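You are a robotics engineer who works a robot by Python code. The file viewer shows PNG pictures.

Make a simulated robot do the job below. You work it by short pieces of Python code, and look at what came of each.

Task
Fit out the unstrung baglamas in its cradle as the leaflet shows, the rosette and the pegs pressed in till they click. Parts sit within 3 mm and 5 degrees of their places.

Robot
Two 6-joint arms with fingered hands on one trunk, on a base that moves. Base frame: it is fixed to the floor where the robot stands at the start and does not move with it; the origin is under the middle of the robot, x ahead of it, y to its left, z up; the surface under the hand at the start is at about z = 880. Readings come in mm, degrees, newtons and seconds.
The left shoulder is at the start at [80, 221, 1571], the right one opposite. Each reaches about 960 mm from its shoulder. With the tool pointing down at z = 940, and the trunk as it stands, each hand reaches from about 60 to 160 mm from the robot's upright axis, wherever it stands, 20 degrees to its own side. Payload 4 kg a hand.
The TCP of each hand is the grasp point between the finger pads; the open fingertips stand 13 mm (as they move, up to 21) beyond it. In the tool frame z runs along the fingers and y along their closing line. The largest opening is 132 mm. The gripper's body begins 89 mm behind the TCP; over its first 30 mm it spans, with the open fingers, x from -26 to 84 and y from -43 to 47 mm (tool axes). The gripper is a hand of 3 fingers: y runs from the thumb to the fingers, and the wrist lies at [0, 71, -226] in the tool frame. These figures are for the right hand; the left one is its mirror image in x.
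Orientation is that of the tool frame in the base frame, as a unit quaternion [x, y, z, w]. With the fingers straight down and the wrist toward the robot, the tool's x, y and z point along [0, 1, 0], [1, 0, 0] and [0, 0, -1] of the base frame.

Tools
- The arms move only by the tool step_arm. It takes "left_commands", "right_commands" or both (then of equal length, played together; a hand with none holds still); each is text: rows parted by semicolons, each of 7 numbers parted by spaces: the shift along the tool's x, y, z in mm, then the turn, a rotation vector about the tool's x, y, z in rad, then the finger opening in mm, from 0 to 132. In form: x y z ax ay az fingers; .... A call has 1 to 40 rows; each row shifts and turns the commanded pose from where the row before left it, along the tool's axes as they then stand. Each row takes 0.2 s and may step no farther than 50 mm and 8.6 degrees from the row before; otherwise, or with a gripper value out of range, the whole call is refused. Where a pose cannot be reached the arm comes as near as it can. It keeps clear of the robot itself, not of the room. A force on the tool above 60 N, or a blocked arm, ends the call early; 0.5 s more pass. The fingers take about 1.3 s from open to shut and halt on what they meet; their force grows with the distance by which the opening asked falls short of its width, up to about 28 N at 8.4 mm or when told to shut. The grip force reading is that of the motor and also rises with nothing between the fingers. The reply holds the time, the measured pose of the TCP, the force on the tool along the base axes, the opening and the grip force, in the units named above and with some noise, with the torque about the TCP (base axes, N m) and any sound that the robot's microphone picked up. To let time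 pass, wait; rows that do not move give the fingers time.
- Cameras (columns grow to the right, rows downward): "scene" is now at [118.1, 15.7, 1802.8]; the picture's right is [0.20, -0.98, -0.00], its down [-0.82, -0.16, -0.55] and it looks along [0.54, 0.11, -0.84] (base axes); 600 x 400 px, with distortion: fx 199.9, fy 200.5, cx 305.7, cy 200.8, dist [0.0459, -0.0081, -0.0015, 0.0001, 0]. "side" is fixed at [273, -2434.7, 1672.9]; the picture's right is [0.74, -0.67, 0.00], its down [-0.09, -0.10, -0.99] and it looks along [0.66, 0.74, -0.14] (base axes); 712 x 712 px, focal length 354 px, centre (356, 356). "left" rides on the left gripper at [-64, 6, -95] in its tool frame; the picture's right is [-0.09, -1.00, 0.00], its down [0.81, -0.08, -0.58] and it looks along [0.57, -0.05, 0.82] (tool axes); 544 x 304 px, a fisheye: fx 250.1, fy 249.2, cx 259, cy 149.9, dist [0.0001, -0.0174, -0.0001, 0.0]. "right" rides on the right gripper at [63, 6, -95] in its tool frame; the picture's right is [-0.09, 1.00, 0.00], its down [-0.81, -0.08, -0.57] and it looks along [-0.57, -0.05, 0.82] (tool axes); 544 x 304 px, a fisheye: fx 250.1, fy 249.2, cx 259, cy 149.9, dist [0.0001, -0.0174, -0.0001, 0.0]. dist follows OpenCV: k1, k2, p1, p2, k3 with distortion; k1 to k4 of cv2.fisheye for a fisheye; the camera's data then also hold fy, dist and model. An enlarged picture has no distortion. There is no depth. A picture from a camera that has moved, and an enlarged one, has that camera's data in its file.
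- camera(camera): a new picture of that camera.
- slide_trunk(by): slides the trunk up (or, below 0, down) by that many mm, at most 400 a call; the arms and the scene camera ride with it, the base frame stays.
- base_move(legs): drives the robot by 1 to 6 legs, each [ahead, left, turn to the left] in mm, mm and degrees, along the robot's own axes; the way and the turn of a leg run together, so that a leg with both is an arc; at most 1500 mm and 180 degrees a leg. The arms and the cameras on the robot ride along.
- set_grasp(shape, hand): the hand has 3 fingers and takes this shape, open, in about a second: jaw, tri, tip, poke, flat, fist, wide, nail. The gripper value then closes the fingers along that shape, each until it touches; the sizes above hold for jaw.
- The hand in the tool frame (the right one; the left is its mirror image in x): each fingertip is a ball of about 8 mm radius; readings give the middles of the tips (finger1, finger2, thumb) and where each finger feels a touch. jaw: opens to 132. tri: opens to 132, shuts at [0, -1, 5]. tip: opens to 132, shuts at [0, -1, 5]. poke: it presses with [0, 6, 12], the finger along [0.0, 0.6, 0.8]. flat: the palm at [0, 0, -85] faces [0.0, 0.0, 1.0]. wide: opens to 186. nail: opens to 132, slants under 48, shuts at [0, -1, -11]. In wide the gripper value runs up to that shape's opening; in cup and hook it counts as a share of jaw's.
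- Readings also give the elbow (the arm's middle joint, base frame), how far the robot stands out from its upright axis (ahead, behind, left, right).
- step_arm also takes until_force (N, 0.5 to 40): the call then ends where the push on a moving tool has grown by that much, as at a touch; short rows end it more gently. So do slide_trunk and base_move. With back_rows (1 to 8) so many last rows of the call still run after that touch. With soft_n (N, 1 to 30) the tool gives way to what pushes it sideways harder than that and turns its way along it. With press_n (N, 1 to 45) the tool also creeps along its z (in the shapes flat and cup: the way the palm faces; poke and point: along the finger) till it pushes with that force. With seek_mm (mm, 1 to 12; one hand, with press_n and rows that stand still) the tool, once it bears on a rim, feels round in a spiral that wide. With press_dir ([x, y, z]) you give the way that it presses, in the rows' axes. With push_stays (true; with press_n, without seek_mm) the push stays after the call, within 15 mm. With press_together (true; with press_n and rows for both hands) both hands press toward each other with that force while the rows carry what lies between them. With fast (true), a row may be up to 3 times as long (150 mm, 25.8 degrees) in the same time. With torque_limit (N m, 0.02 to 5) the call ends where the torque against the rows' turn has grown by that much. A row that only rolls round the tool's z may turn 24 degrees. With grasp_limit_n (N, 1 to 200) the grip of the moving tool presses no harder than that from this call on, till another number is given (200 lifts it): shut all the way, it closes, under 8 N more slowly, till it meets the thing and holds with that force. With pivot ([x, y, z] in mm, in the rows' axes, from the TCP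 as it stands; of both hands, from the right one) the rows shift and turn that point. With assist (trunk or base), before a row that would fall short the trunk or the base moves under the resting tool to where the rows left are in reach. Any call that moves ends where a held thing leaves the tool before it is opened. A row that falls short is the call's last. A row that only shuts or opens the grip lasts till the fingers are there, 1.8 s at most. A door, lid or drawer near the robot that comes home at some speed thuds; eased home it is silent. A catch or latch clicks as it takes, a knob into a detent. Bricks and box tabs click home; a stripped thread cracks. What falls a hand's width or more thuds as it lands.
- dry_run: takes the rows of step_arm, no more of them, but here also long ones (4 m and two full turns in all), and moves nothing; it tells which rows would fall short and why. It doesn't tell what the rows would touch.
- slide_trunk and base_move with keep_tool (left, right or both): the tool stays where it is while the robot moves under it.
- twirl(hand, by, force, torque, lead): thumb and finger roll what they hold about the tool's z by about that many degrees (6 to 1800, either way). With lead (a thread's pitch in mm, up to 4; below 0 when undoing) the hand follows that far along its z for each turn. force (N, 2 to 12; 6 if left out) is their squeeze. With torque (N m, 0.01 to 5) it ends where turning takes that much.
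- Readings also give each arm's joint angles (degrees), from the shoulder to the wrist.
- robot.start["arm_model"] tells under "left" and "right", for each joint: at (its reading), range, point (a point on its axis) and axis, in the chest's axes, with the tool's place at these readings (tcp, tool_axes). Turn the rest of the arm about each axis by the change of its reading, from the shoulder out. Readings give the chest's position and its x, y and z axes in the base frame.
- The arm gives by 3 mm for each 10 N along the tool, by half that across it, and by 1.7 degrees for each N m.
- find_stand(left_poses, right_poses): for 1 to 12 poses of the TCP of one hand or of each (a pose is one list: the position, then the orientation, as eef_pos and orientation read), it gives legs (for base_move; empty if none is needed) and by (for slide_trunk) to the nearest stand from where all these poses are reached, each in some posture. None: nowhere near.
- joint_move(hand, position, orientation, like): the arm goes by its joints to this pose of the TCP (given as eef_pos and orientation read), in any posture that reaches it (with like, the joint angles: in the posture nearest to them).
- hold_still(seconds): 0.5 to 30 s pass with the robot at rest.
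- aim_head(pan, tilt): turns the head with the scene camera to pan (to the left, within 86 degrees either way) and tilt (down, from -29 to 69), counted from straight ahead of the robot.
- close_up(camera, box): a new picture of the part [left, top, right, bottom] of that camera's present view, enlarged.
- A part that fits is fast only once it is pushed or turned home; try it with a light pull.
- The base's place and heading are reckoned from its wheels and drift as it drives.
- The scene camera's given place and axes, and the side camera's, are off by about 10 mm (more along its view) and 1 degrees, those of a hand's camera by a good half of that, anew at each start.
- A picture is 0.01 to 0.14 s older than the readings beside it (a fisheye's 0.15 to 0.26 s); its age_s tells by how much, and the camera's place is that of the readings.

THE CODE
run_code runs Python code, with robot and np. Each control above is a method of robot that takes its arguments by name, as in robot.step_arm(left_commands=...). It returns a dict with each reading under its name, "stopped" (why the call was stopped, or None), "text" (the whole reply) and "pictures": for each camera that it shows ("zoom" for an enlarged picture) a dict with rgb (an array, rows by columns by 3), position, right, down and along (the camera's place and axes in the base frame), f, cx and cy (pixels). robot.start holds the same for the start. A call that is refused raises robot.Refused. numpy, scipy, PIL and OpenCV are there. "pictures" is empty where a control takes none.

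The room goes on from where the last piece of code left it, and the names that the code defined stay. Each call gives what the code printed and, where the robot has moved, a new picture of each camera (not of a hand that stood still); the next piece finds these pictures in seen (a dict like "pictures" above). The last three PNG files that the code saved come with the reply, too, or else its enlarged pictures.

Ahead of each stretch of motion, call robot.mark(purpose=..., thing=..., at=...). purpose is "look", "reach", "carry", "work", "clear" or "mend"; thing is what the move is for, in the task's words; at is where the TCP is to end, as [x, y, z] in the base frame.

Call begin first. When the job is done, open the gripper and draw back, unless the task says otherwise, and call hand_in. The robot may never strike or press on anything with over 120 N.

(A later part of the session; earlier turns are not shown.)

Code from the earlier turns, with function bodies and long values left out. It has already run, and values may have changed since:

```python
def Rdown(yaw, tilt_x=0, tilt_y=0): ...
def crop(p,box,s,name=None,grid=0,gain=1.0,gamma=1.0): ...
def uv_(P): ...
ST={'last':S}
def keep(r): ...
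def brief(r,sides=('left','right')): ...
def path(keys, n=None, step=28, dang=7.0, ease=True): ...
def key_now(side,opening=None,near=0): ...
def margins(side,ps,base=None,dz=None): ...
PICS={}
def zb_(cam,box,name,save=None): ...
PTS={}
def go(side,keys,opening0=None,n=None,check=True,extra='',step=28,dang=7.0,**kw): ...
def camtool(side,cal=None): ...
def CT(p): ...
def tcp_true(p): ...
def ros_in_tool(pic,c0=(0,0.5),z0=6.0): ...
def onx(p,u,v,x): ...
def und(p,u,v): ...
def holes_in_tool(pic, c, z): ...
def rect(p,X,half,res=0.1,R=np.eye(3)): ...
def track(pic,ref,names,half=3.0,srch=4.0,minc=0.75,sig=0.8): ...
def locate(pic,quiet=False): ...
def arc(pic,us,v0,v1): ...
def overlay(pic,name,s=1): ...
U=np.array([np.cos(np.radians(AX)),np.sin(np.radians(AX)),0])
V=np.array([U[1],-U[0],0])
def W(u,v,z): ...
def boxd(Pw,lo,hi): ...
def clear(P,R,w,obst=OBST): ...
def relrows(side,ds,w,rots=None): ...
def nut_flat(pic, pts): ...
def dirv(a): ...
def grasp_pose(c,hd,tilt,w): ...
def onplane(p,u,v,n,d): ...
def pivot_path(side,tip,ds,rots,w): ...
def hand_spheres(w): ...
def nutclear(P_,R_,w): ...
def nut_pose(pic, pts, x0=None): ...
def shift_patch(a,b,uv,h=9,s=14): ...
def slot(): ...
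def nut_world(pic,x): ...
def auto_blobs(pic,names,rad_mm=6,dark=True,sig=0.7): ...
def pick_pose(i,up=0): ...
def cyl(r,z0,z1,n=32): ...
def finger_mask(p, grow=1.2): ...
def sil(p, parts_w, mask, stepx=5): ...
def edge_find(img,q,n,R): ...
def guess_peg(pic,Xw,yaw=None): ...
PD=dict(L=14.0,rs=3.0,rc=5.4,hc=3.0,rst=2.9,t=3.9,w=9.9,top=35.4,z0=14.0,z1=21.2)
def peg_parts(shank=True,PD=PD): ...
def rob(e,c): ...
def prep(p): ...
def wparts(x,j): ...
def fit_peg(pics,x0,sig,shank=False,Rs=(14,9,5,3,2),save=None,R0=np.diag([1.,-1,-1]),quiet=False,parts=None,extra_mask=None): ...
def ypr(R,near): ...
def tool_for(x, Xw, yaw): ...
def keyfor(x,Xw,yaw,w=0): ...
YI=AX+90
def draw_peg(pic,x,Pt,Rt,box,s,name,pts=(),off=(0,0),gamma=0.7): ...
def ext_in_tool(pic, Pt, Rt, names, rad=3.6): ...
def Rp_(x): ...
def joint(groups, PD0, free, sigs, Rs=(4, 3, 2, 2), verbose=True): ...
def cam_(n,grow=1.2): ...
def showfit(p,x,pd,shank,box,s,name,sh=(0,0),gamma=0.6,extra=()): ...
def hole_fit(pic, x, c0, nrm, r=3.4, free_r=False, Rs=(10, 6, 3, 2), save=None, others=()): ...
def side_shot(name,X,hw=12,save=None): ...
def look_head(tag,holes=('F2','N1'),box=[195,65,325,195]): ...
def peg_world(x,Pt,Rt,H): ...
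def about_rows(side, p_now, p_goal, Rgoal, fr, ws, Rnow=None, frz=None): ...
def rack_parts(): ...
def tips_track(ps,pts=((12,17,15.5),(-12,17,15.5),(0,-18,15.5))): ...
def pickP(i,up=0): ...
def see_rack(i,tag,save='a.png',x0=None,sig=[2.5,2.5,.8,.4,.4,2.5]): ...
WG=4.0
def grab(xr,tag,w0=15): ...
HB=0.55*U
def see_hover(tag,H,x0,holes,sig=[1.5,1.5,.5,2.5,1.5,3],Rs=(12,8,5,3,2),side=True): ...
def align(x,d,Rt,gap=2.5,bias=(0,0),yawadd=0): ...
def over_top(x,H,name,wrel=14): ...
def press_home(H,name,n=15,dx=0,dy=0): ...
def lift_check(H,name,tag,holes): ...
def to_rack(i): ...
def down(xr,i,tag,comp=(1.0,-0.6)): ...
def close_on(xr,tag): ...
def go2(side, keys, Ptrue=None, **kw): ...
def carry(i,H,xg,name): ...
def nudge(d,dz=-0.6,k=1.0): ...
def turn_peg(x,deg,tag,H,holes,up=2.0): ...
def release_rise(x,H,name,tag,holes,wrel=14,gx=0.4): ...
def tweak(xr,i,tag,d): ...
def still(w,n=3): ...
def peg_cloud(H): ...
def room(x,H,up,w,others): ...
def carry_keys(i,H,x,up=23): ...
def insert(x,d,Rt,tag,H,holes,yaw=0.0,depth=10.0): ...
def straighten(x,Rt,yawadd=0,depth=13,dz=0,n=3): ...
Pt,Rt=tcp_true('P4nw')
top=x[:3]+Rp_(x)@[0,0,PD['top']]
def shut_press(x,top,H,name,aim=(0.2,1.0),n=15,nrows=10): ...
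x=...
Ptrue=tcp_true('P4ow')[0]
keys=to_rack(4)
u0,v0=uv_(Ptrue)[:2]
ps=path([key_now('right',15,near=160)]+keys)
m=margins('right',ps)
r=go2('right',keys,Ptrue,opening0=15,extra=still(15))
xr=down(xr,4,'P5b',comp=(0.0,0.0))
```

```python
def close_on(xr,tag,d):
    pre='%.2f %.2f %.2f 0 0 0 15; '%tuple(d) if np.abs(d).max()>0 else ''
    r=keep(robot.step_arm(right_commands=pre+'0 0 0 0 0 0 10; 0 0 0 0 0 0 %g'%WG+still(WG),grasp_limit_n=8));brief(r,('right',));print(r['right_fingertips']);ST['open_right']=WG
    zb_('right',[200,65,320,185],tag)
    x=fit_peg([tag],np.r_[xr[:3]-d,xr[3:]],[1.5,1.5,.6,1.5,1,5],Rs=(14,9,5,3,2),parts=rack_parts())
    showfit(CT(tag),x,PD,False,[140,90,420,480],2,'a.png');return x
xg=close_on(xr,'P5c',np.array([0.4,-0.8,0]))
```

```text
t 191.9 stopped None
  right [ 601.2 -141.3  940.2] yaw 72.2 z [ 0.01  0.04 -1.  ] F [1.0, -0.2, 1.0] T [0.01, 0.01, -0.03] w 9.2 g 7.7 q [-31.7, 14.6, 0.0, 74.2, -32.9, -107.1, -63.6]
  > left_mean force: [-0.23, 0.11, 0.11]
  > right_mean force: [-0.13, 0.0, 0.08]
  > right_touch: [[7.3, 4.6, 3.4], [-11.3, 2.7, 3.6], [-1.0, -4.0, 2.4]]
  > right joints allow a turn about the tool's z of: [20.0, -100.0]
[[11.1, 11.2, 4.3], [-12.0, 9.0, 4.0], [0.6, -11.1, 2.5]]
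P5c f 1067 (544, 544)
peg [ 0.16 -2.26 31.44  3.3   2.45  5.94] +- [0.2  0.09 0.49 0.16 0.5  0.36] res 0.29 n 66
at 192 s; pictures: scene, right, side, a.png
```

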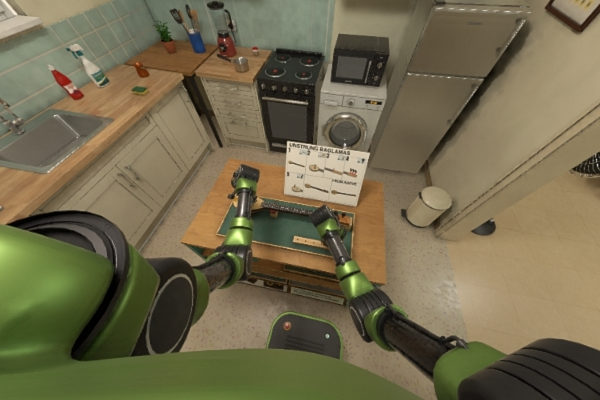

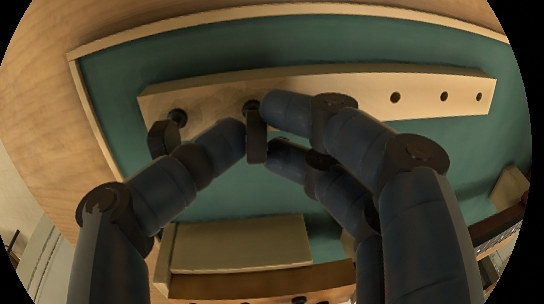

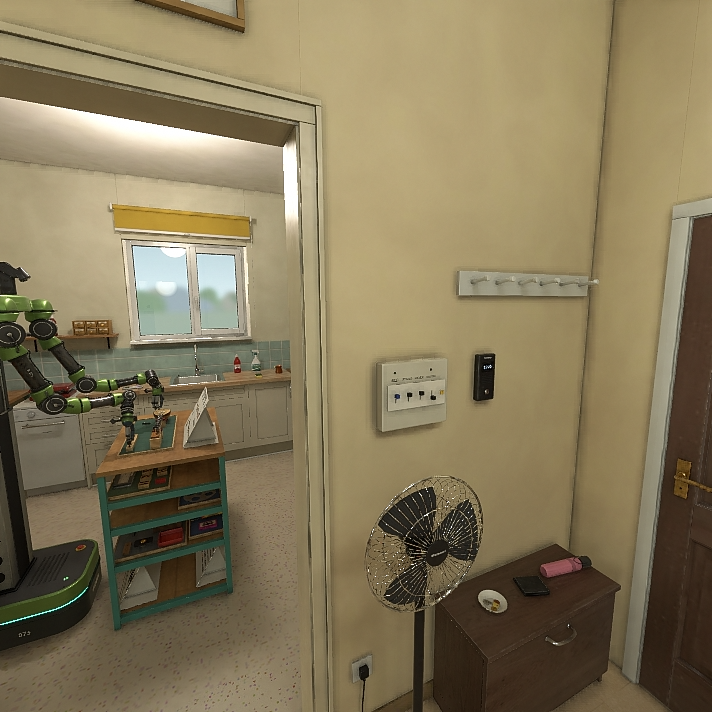

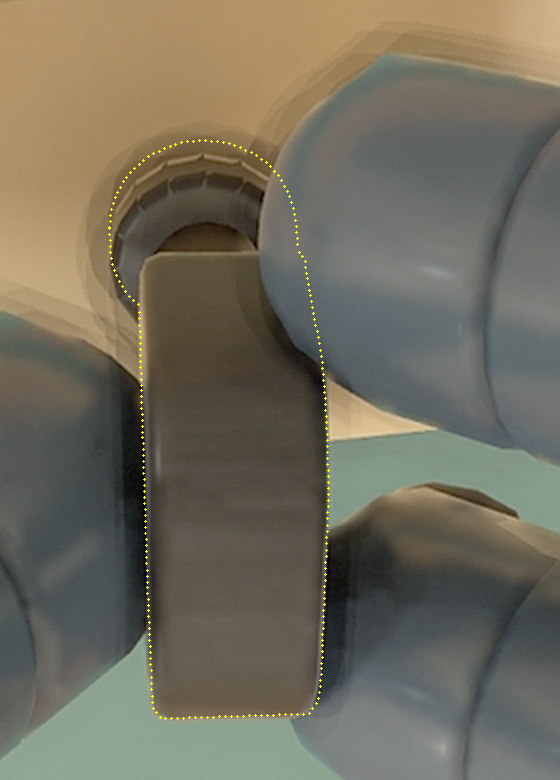

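```python
xg=fit_peg(['P5c'],[-1.1,-2.3,31.2,3.3,0.3,5.9],[1.5,1.5,.6,1.5,.6,5],Rs=(4,3,2),parts=rack_parts())
for up,w in ((8,3),(8,13)): print(up,w,room(xg,'N2',up,w,['F2','F3','N1']))
keys=carry_keys(4,'N2',xg,up=24);ps=path([key_now('right',WG,near=72)]+keys);m=margins('right',ps);print(m);tips_track(ps[-9:],((-1,-3.5,48),(12,11,15.5),(-12,11,15.5),(0,-12,15.5)))
assert m[0].min()>=3
robot.mark(purpose='carry',thing='peg 5',at=list(map(float,PTS['N2']+[0,0,40])))
r=go('right',keys,opening0=WG,extra=still(WG))
x,d,Rt=see_hover('P5d','N2',xg,('N3',))
```

```text
peg [-0.65 -2.36 31.11  3.43  0.22  5.82] +- [0.19 0.07 0.44 0.13 0.39 0.34] res 0.19 n 67
8 3 {'F2': [26.3, 19.3, 3.0], 'F3': [16.8, 25.7, 3.5], 'N1': [34.3, 11.9, 20.7]}
8 13 {'F2': [30.4, 24.3, 1.0], 'F3': [21.8, 29.6, 2.2], 'N1': [35.8, 14.8, 21.7]}
(array([ 9.,  8.,  7.,  6.,  5.,  7., 10., 13., 17., 20., 23., 27., 30., 34., 37., 38., 32., 26., 20., 15., 10.,  6.]), array([ -19.,   18.,    0.,   81.,   -8.,  -64., -166.]))
129 [(36, 688, 971), (32, 670, 1004), (52, 683, 1004), (29, 696, 1003)]
135 [(35, 694, 971), (29, 677, 1004), (50, 688, 1005), (29, 703, 1003)]
141 [(34, 701, 971), (26, 685, 1004), (49, 694, 1005), (29, 711, 1003)]
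146 [(33, 708, 971), (24, 693, 1004), (47, 699, 1004), (29, 718, 1003)]
151 [(33, 715, 971), (22, 700, 1004), (46, 705, 1004), (30, 725, 1003)]
156 [(32, 721, 970), (20, 707, 1004), (44, 710, 1004), (30, 731, 1002)]
161 [(32, 727, 970), (19, 714, 1003), (43, 715, 1003), (31, 737, 1002)]
165 [(32, 732, 969), (18, 720, 1002), (42, 719, 1002), (31, 743, 1001)]
168 [(32, 737, 968), (17, 726, 1001), (41, 723, 1002), (32, 747, 1000)]
t 196.8 stopped None
  right [ 710.5 -198.1 1016.4] yaw 167.7 z [-0.05  0.02 -1.  ] F [-0.7, -0.7, -0.7] T [-0.01, 0.0, -0.02] w 9.2 g 8.4 q [-18.9, 17.5, 0.0, 82.7, -8.0, -63.9, -165.9]
  > left_mean force: [-0.21, 0.22, 0.22]
  > right_mean force: [-0.24, -0.16, -0.13]
  > right_touch: [[7.9, 4.5, 4.5], [-11.6, 3.7, 3.4], [-1.1, -4.2, 3.0]]
  > right joints allow a turn about the tool's z of: [120.0, 0.0]
  rows 21 min margin 5.0 err [ 0.61 -0.6   0.12] tips [[11.9, 10.6, 4.1], [-12.0, 9.0, 4.0], [0.6, -11.1, 2.5]]
P5dz f 971 (544, 544)
P5dw f 455 (544, 544)
N3 [-5.4 -1.4]; 
dot1 [-2.5  0.5]; 
shot [1.27 0.07 0.53 0.01 0.02 0.03] max res 1.4 tcp [ 709.27 -197.11 1015.91] reading [710.5, -198.1, 1016.4]
peg [-1.02 -2.85 31.07  3.46  0.1   7.45] +- [0.22 0.05 0.42 0.09 0.28 0.35] res 0.11 n 70
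hole [-0.81 -3.96 54.7 ] r 3.47 n 41 moved [-0.71 -0.12]
tip->hole u -0.07 v -0.25 z -7.45; yaw err -1.8 lean [ 0.39 -0.27]
P5ds f 5661 (712, 712)
at 197 s; pictures: scene, right, side, a.png, b.png
```

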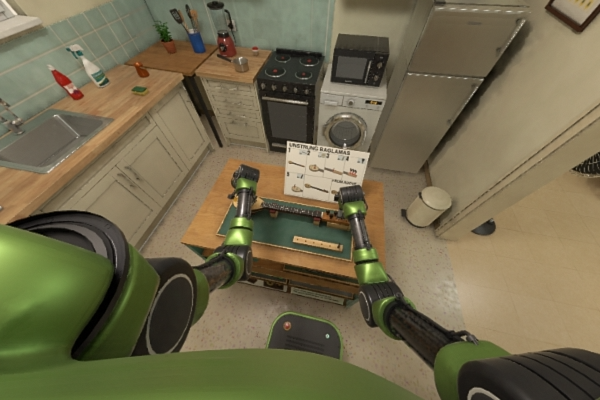

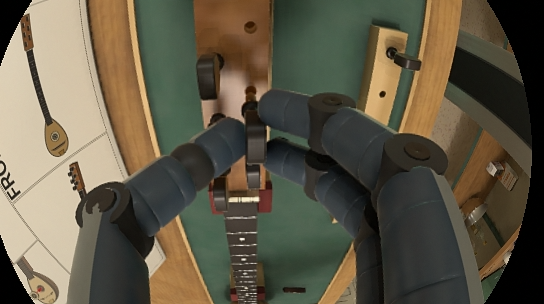

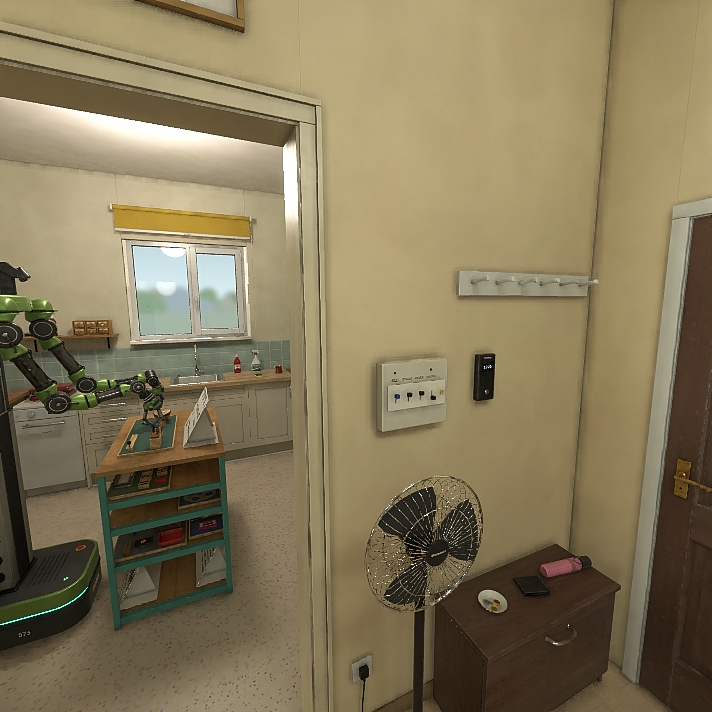

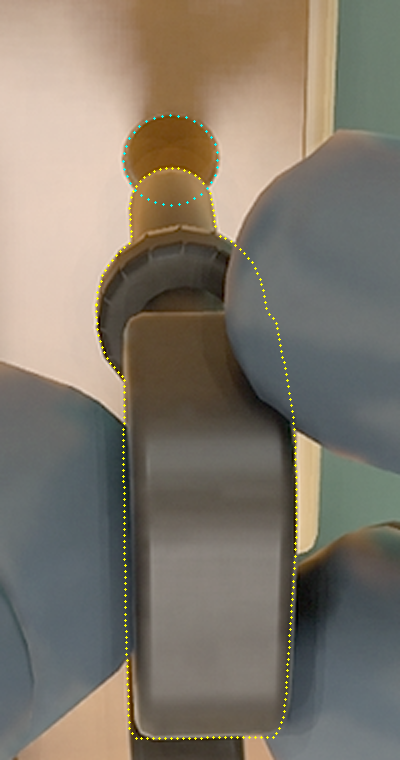

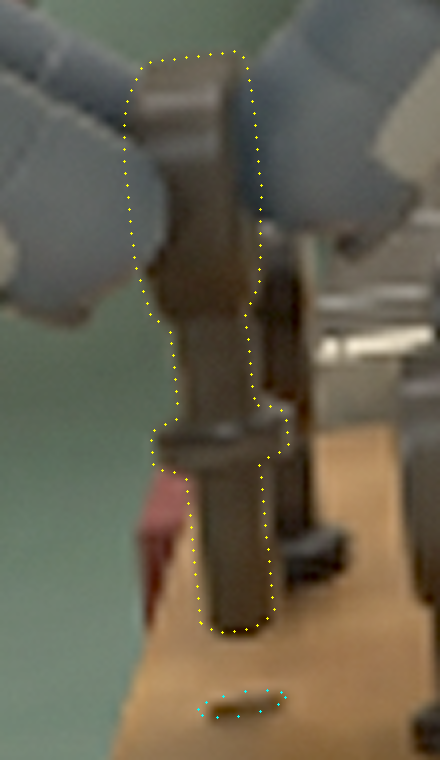

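```python
r=align(x,d,Rt,gap=2.3,bias=(0,-0.2),yawadd=0.2)
x,d,Rt=see_hover('P5e','N2',x,('N3',),sig=[1,1,.2,1,1,1.5],Rs=(5,3,2))
```

```text
t 197.9 stopped None
  right [ 710.3 -197.3 1011.7] yaw 169.8 z [-0.07  0.02 -1.  ] F [0.5, -0.1, 0.0] T [0.01, -0.01, 0.01] w 9.2 g 8.0 q [-18.7, 17.9, 0.0, 81.4, -6.4, -63.7, -168.5]
  > left_mean force: [-0.14, 0.39, 0.04]
  > right_mean force: [0.25, -0.06, -0.04]
  > right_touch: [[7.4, 4.8, 3.6], [-11.8, 3.5, 4.3], [-1.6, -3.9, 2.7]]
  > right joints allow a turn about the tool's z of: [130.0, 0.0]
P5ez f 971 (544, 544)
P5ew f 455 (544, 544)
N3 [-4.7  0.4]; 
dot1 [-1.6  0.5]; 
shot [ 1.06 -0.12  0.08  0.   -0.    0.06] max res 1.2 tcp [ 708.21 -196.92 1010.7 ] reading [710.3, -197.3, 1011.7]
peg [-1.02 -2.83 31.08  3.59  0.02  6.34] +- [0.11 0.04 0.19 0.09 0.2  0.32] res 0.15 n 71
hole [-0.91 -5.54 49.35] r 3.46 n 35 moved [-0.69 -0.18]
tip->hole u 0.17 v 1.54 z -2.21; yaw err 1.4 lean [-0.42 -0.14]
P5es f 5661 (712, 712)
at 198 s; pictures: scene, right, side, a.png, b.png
```

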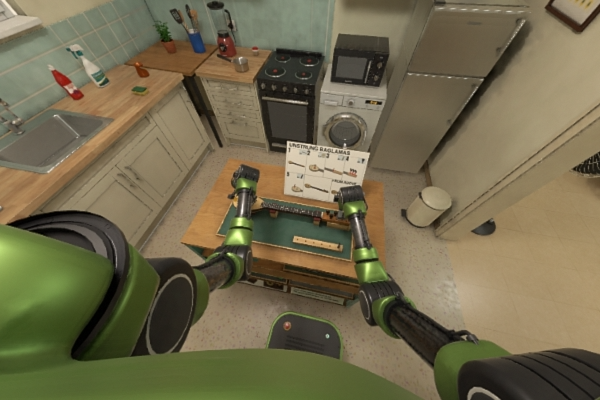

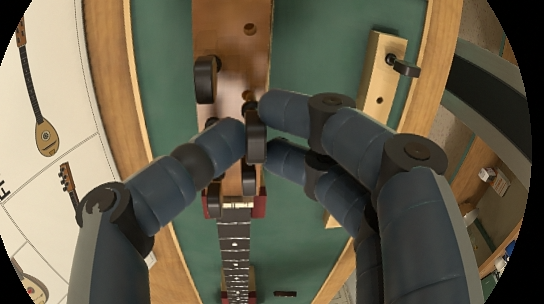

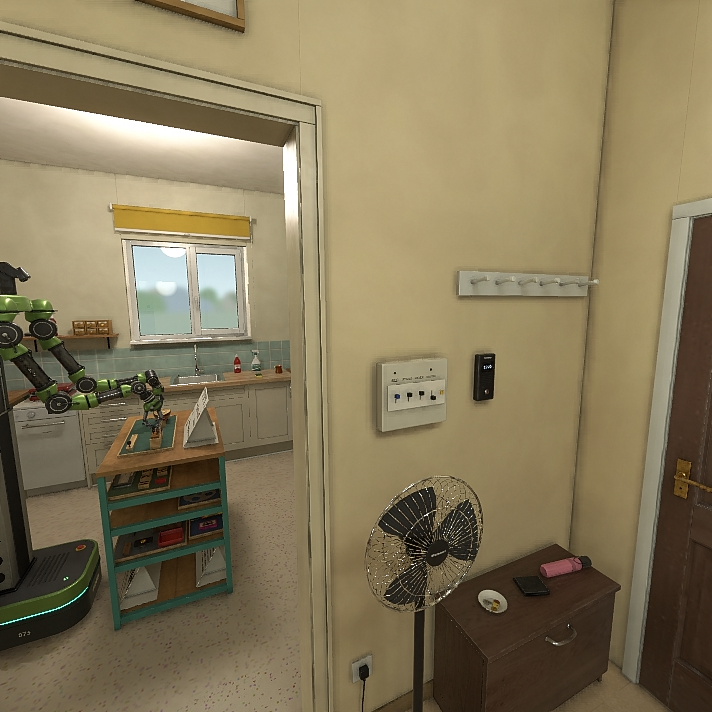

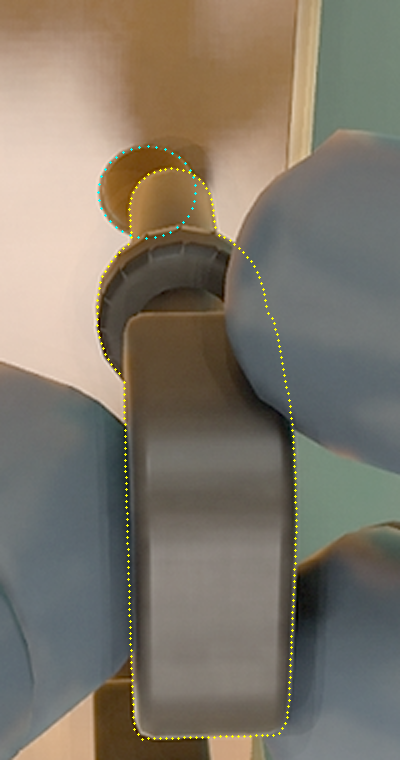

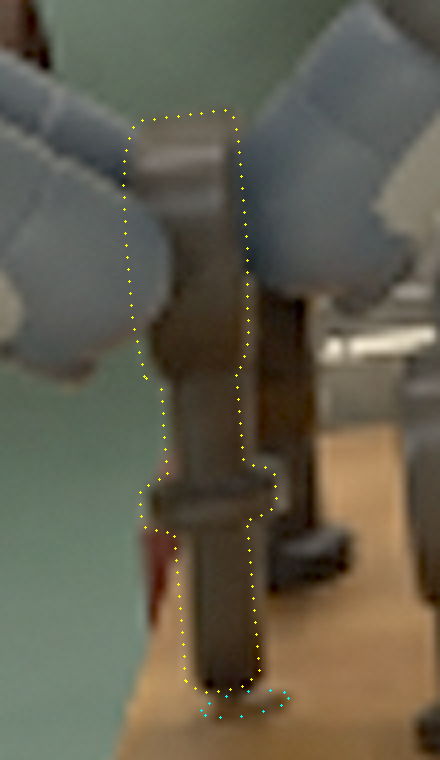

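```python
r=nudge(d,-0.7,0.9)
x,d,Rt=see_hover('P5f','N2',x,('N3',),sig=[1,1,.2,1,1,1],Rs=(4,3,2))
if np.linalg.norm(d[:2])<0.6:
    x,o,a=insert(x,d*[0,0,1],Rt,'P5g','N2',('N3',),yaw=0,depth=9.0)
```

```text
t 198.8 stopped None
  right [ 711.5 -197.  1011.8] yaw 169.8 z [-0.07  0.02 -1.  ] F [-0.1, 0.4, -0.2] T [-0.01, 0.03, 0.0] w 9.2 g 7.9 q [-18.7, 18.3, 0.0, 80.9, -6.5, -63.5, -168.5]
  > left_mean force: [0.04, 0.04, 0.32]
  > right_mean force: [0.04, -0.25, 0.19]
  > right_touch: [[8.3, 4.7, 4.2], [-10.8, 3.3, 4.1], [-0.7, -3.7, 3.0]]
  > right joints allow a turn about the tool's z of: [160.0, 0.0]
P5fz f 971 (544, 544)
P5fw f 455 (544, 544)
N3 [-5.  -0.4]; 
dot1 [-1.5  1.3]; 
shot [ 1.1  -0.19  0.57  0.02 -0.01  0.08] max res 1.2 tcp [ 710.56 -196.8  1011.15] reading [711.5, -197.0, 1011.8]
peg [-1.03 -2.83 31.06  3.61  0.09  6.35] +- [0.11 0.04 0.19 0.09 0.18 0.3 ] res 0.09 n 71
hole [-0.43 -2.98 49.98] r 3.46 n 37 moved [-0.73 -0.47]
tip->hole u -0.63 v -0.98 z -2.68; yaw err 1.4 lean [-0.37 -0.06]
P5fs f 5661 (712, 712)
at 199 s; pictures: scene, side, a.png, b.png
```

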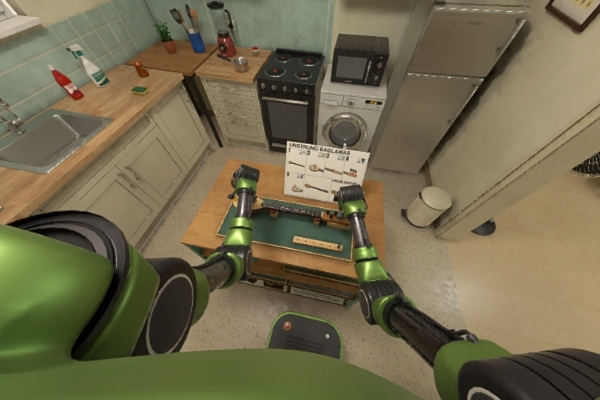

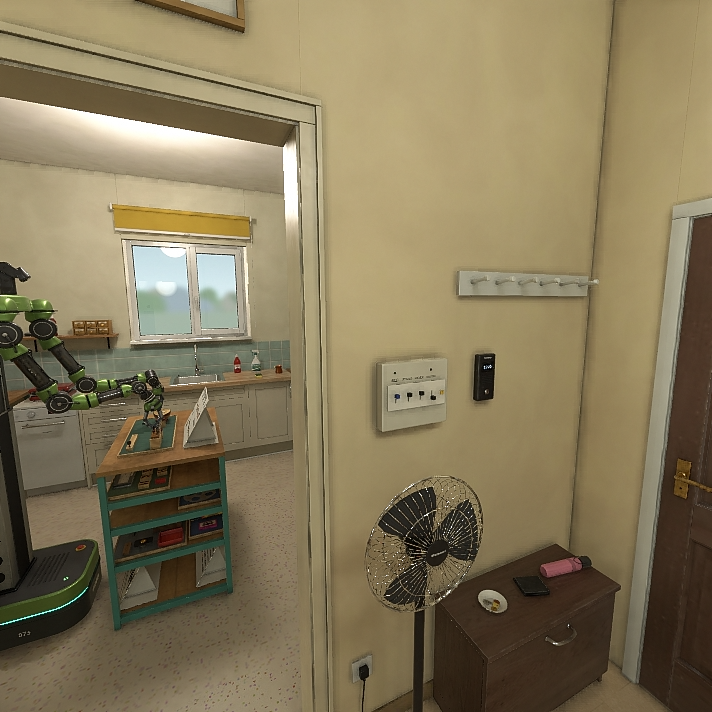

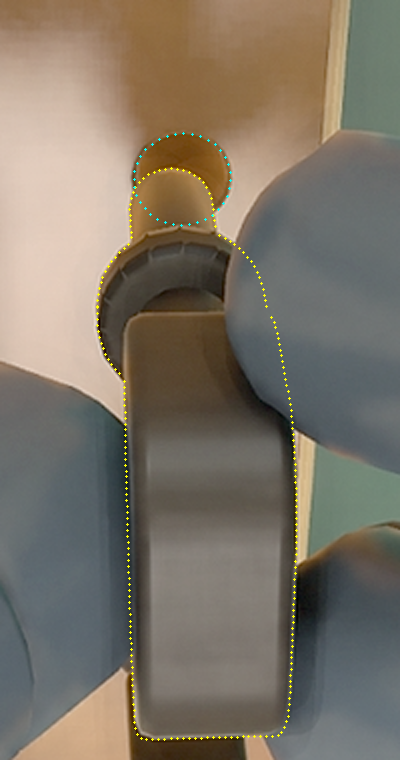

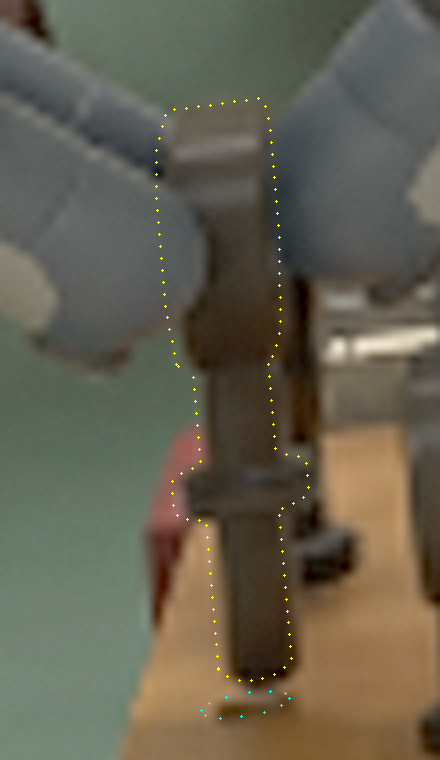

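```python
h=d*[0.55,0.55,0]
r=keep(robot.step_arm(right_commands=relrows('right',[h+[0,0,-1.3],[0,0,-1.3],[0,0,-1.2]],WG)+still(WG)));brief(r,('right',))
x,d,Rt=see_hover('P5h','N2',x,('N3',),sig=[1,1,.2,1,1,1],Rs=(4,3,2))
```

```text
t 200.1 stopped None
  right [ 711.6 -197.7 1008.3] yaw 169.8 z [-0.07  0.02 -1.  ] F [-0.1, -0.6, 0.5] T [0.02, 0.01, -0.01] w 9.3 g 7.9 q [-18.7, 18.2, 0.0, 80.3, -6.5, -62.8, -168.4]
  > left_mean force: [0.25, -0.23, 0.04]
  > right_mean force: [-0.23, -0.06, -0.18]
  > right_touch: [[7.8, 5.3, 3.7], [-11.0, 3.4, 3.6], [-1.4, -4.0, 2.7]]
  > right joints allow a turn about the tool's z of: [150.0, 0.0]
P5hz f 971 (544, 544)
P5hw f 455 (544, 544)
N3 [-1.6 -3.6]; 
dot1 [0.1 0.3]; 
shot [ 0.29  0.37  0.93  0.   -0.03  0.06] max res 1.0 tcp [ 710.22 -196.69 1006.8 ] reading [711.6, -197.7, 1008.3]
peg [-0.62 -2.63 31.08  3.19  0.95  6.41] +- [0.11 0.05 0.19 0.1  0.19 0.33] res 0.19 n 72
hole [-0.15 -2.91 45.62] r 3.46 n 25 moved [-0.46 -0.6 ]
tip->hole u -0.23 v -0.46 z 1.67; yaw err 1.3 lean [-0.75  0.82]
P5hs f 5661 (712, 712)
at 200 s; pictures: scene, right, side, a.png, b.png
```

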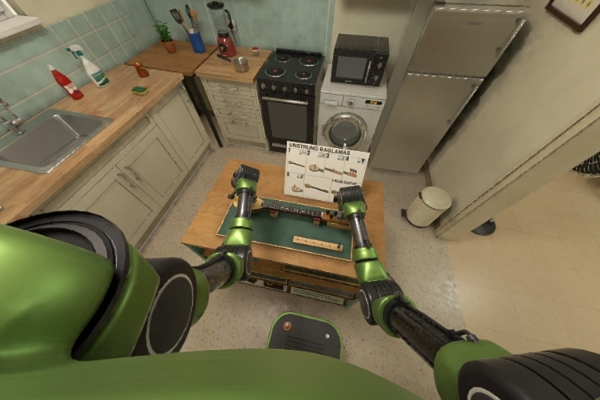

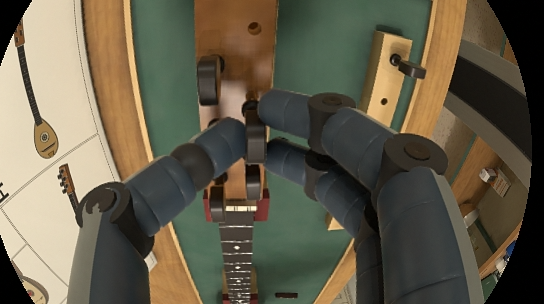

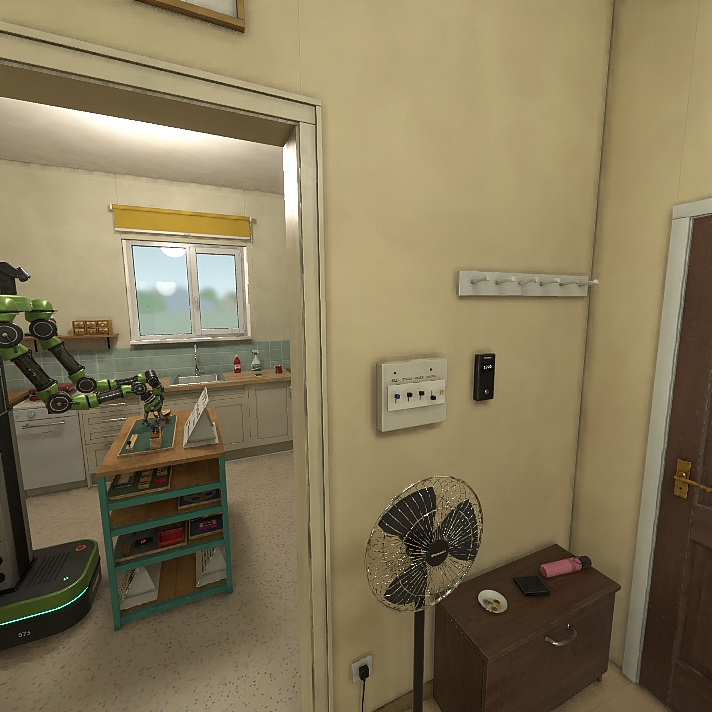

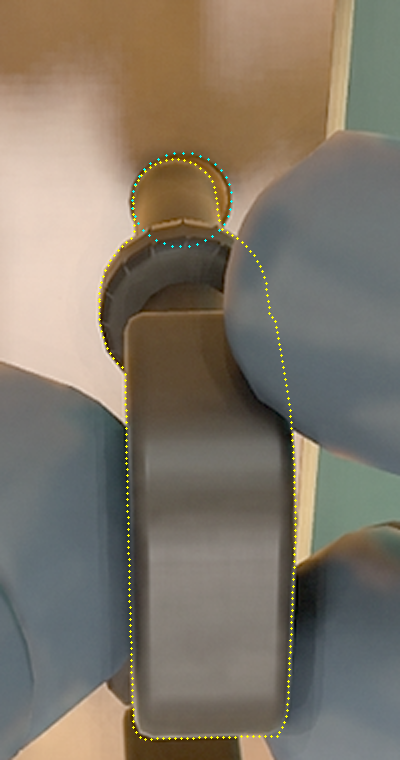

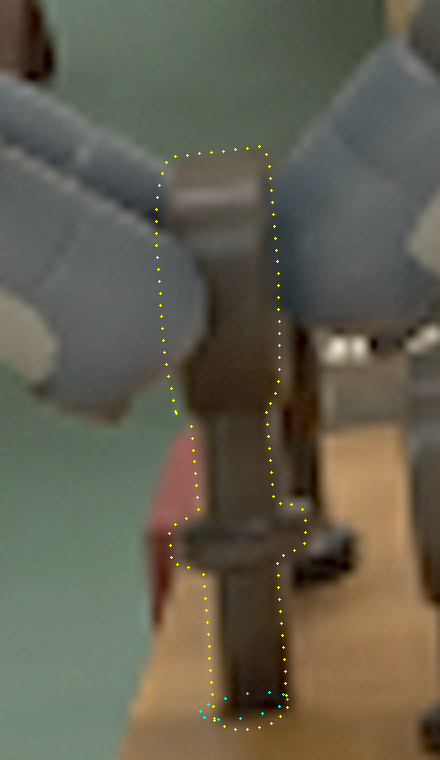

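```python
def insert2(x,lat,D,tag,H,holes,yaw=0.0):
    ds=[lat+[0,0,-D*0.3],[0,0,-D*0.3],[0,0,-D*0.25],[0,0,-D*0.15]]
    r=keep(robot.step_arm(right_commands=relrows('right',ds,WG,rots=[[0,0,np.radians(yaw)]]+[[0,0,0]]*3)+still(WG),until_force=4.5));brief(r,('right',));print(r['right_fingertips'])
    Pt,Rt=look_head(tag,holes)
    x=fit_peg([tag+'z'],x,[.7,.7,.4,1,1,4],shank=False,Rs=(12,8,4,3,2));o,a=peg_world(x,Pt,Rt,H);showfit(CT(tag+'z'),x,PD,False,[140,110,420,500],2,'a.png')
    side_shot(tag+'s',PTS[H]+[0,0,20],8);crop(PICS[tag+'s'],[290,270,470,460],3,'b.png',grid=10,gamma=0.7)
    return x,o,a
x,o,a=insert2(x,-0.7*V-0.6*U,7.3,'P5i','N2',('N3',))
```

```text
t 201.7 stopped None
  right [ 709.5 -199.  1002.9] yaw 169.8 z [-0.07  0.02 -1.  ] F [0.3, -0.7, 3.4] T [-0.01, -0.02, -0.02] w 9.4 g 8.0 q [-18.5, 17.8, 0.0, 79.9, -6.4, -62.0, -168.5]
  > left_mean force: [0.1, -0.01, -0.08]
  > right_mean force: [0.04, -0.1, 2.52]
  > right_touch: [[7.6, 4.7, 2.1], [-11.1, 3.3, 3.4], [-1.2, -4.0, 3.1]]
  > right joints allow a turn about the tool's z of: [150.0, 0.0]
[[11.9, 10.6, 4.1], [-12.0, 9.0, 4.0], [0.6, -11.1, 2.5]]
P5iz f 981 (544, 544)
P5iw f 455 (544, 544)
N3 [-7.3 -2.4]; 
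dot1 [-2.7  1.1]; 
shot [ 1.56  0.12  0.92  0.01 -0.01  0.08] max res 1.7 tcp [ 708.11 -197.85 1001.45] reading [709.5, -199.0, 1002.9]
peg [-2.03 -3.7  31.08  5.49 -1.1   6.59] +- [0.17 0.08 0.36 0.14 0.38 0.34] res 0.23 n 60
collar - hole: u 1.17 v -0.78 z 9.11; yaw err 1.1, lean [ 1.41 -1.33]
P5is f 5661 (712, 712)
at 202 s; pictures: scene, right, side, a.png, b.png
```

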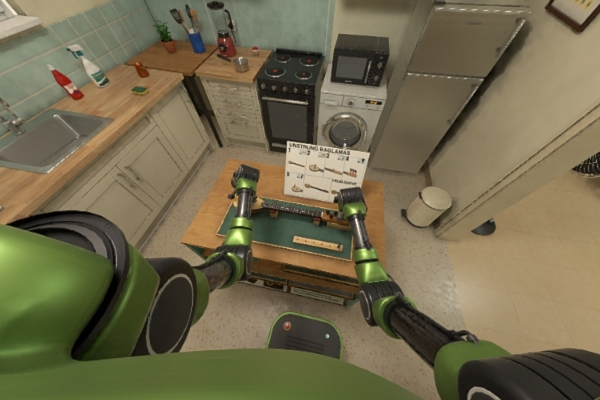

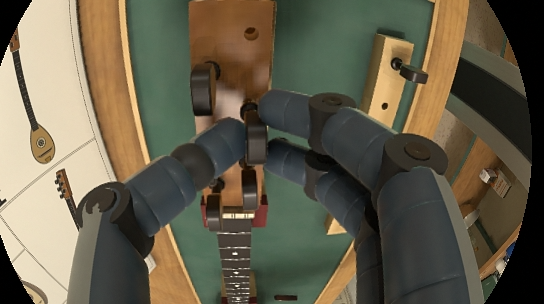

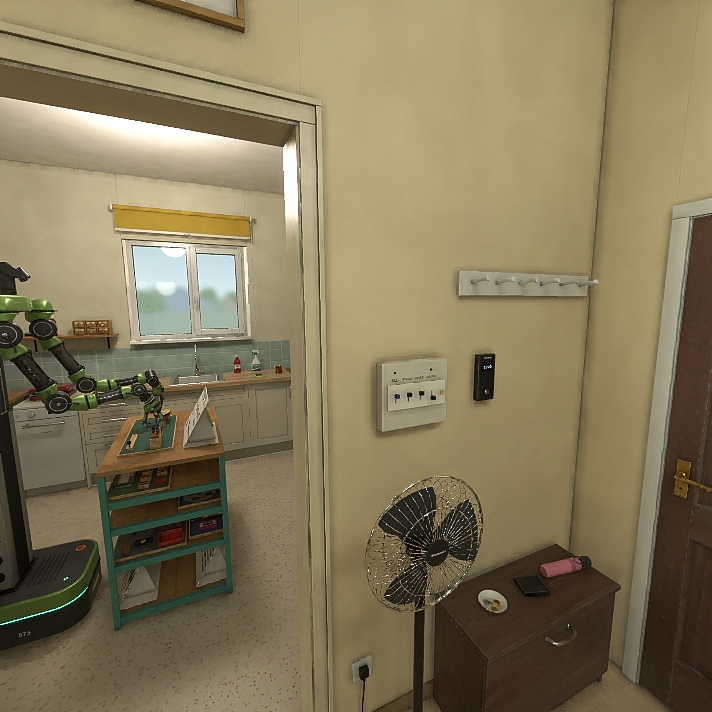

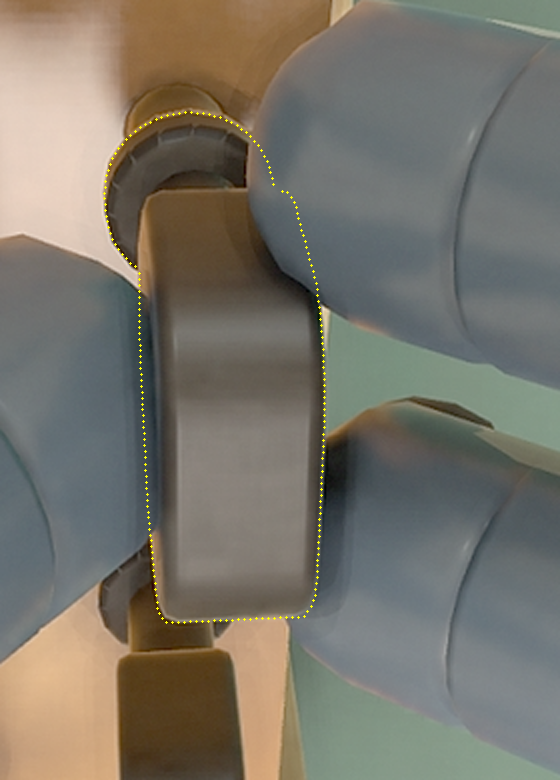

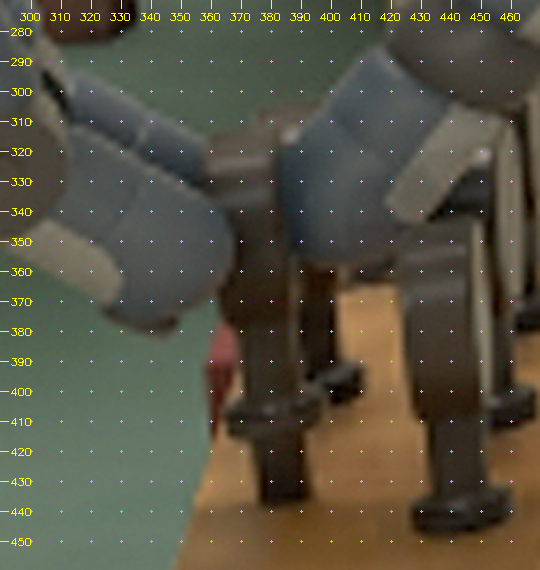

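```python
def release_rise(x,H,name,tag,holes,h0,wrel=13,gx=-0.3):
    robot.mark(purpose='reach',thing=name,at=list(map(float,PTS[H]+[0,0,53+h0])))
    top=x[:3]+Rp_(x)@[0,0,PD['top']]
    txt=about_rows('right',top,[gx,1.0,18.0],Rdown(YI,0,0),[0,0.1,0.55,1],[wrel]*4,frz=[0,0.3,0.72,1])
    r=keep(robot.step_arm(right_commands=txt+still(wrel),grasp_limit_n=200));brief(r,('right',));ST['open_right']=wrel
    Pt,Rt=look_head(tag,holes,box=[195,45,325,175])
    x=fit_peg([tag+'z'],guess_peg(tag+'w',PTS[H]+HB+[0,0,h0],YI),[1,1,.6,2,2,4],shank=False,Rs=(10,8,4,3,2),save='a.png');o,a=peg_world(x,Pt,Rt,H)
    top=x[:3]+Rp_(x)@[0,0,PD['top']];print('top in tool',top);return x,top
x,top=release_rise(x,'N2','peg 5','P5j',('N3',),9.0)
```

```text
t 203.3 stopped None
  right [ 711.4 -197.9 1022.9] yaw 162.2 z [-0. -0. -1.] F [-0.7, 0.0, -0.4] T [0.01, -0.02, -0.05] w 12.1 g 0.1 q [-20.3, 16.2, 0.0, 84.9, -14.2, -63.4, -158.2]
  > left_mean force: [0.24, 0.16, 0.14]
  > right_mean force: [-0.16, -0.25, 0.49]
  > right joints allow a turn about the tool's z of: [110.0, -10.0]
P5jz f 958 (544, 544)
P5jw f 455 (544, 544)
N3 [-2.3  0. ]; 
dot1 [-1.7  0.5]; dot2 [-1.3  0.5]; 
shot [ 0.58 -0.11  0.21  0.01  0.03 -0.01] max res 0.6 tcp [ 710.84 -197.54 1022.32] reading [711.4, -197.9, 1022.9]
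peg [-1.    0.22 52.55  0.12 -0.59 -0.8 ] +- [0.19 0.06 0.49 0.14 0.36 0.28] res 0.26 n 109
collar - hole: u 0.76 v 0.27 z 8.68; yaw err 0.9, lean [ 0.11 -0.44]
top in tool [-0.64  0.29 16.94]
at 203 s; pictures: scene, right, side, a.png
```

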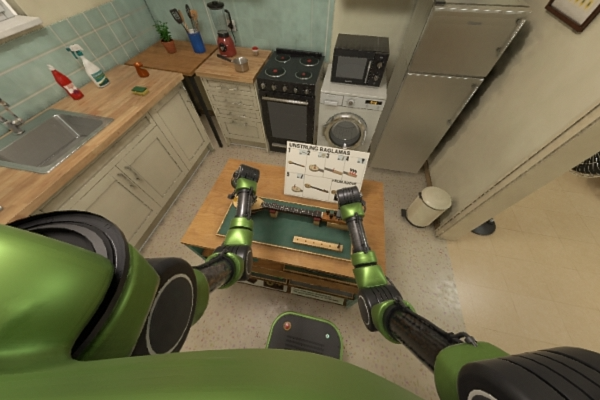

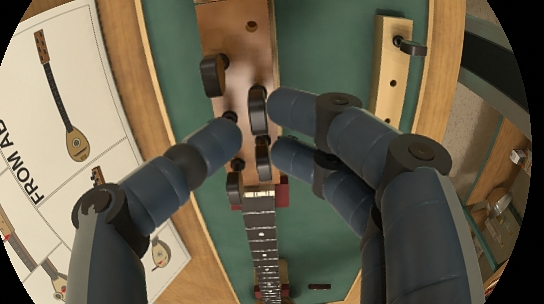

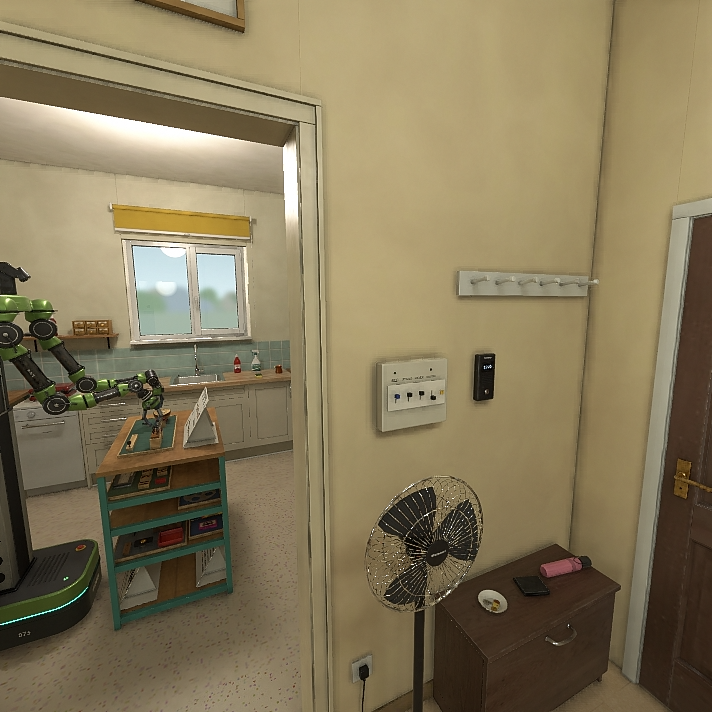

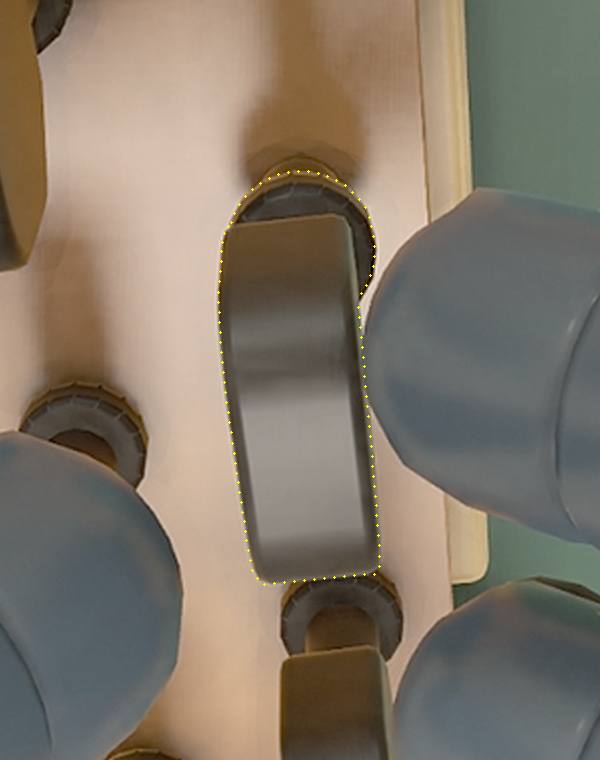

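```python
m=(top+x[:3])/2
r=shut_press(x,top,'N2','peg 5',aim=(m[0],m[1]),nrows=11)
if 'snap' in r['text']: x,o,a=lift_check('N2','peg 5','P5k',('N3',))
```

```text
shift 0.0 0.0
[[11.5, -0.5, 3.0], [-11.4, 0.7, 2.9], [-0.2, 1.1, 0.2]] 0.1 28.0
tmp f 5661 (712, 712)
t 207.1 stopped None
  right [ 712.3 -197.8 1008. ] yaw 162.2 z [ 0.01 -0.   -1.  ] F [-0.3, 0.4, 14.7] T [-0.02, 0.01, 0.0] w 0.1 g 28.7 q [-20.3, 16.2, 0.0, 82.3, -14.6, -60.4, -157.4]
  > left_mean force: [-0.12, -0.23, -0.02]
  > right_mean force: [-0.29, 0.31, 13.88]
  > right joints allow a turn about the tool's z of: [130.0, -10.0]
  > heard: snap
[[11.5, -0.5, 3.0], [-12.0, -0.7, 1.8], [-0.2, 1.1, 0.2]]
tmp f 5661 (712, 712)
t 208.4 stopped None
  right [ 710.8 -198.4 1020.3] yaw 162.0 z [-0. -0. -1.] F [-0.1, 0.1, 0.2] T [0.0, -0.03, -0.02] w 13.7 g 0.1 q [-20.3, 15.9, 0.0, 84.8, -14.2, -63.0, -158.1]
  > left_mean force: [-0.02, 0.12, 0.23]
  > right_mean force: [-0.28, 0.12, 0.46]
  > right joints allow a turn about the tool's z of: [110.0, -10.0]
P5kz f 958 (544, 544)
P5kw f 455 (544, 544)
N3 [-5.1 -1.6]; 
dot1 [-3.9  0.8]; dot2 [-3.5  0.8]; 
shot [ 1.3   0.05  0.72  0.02  0.09 -0.07] max res 1.4 tcp [ 709.06 -197.4  1018.9 ] reading [710.8, -198.4, 1020.3]
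peg [-1.82 -1.7  57.94 -0.55 -0.73 -1.6 ] +- [0.2  0.06 0.51 0.16 0.34 0.28] res 0.15 n 106
collar - hole: u 1.16 v 0.42 z -0.14; yaw err 1.7, lean [-0.59 -0.6 ]
at 208 s; pictures: scene, right, side, c.png, b.png, a.png
```

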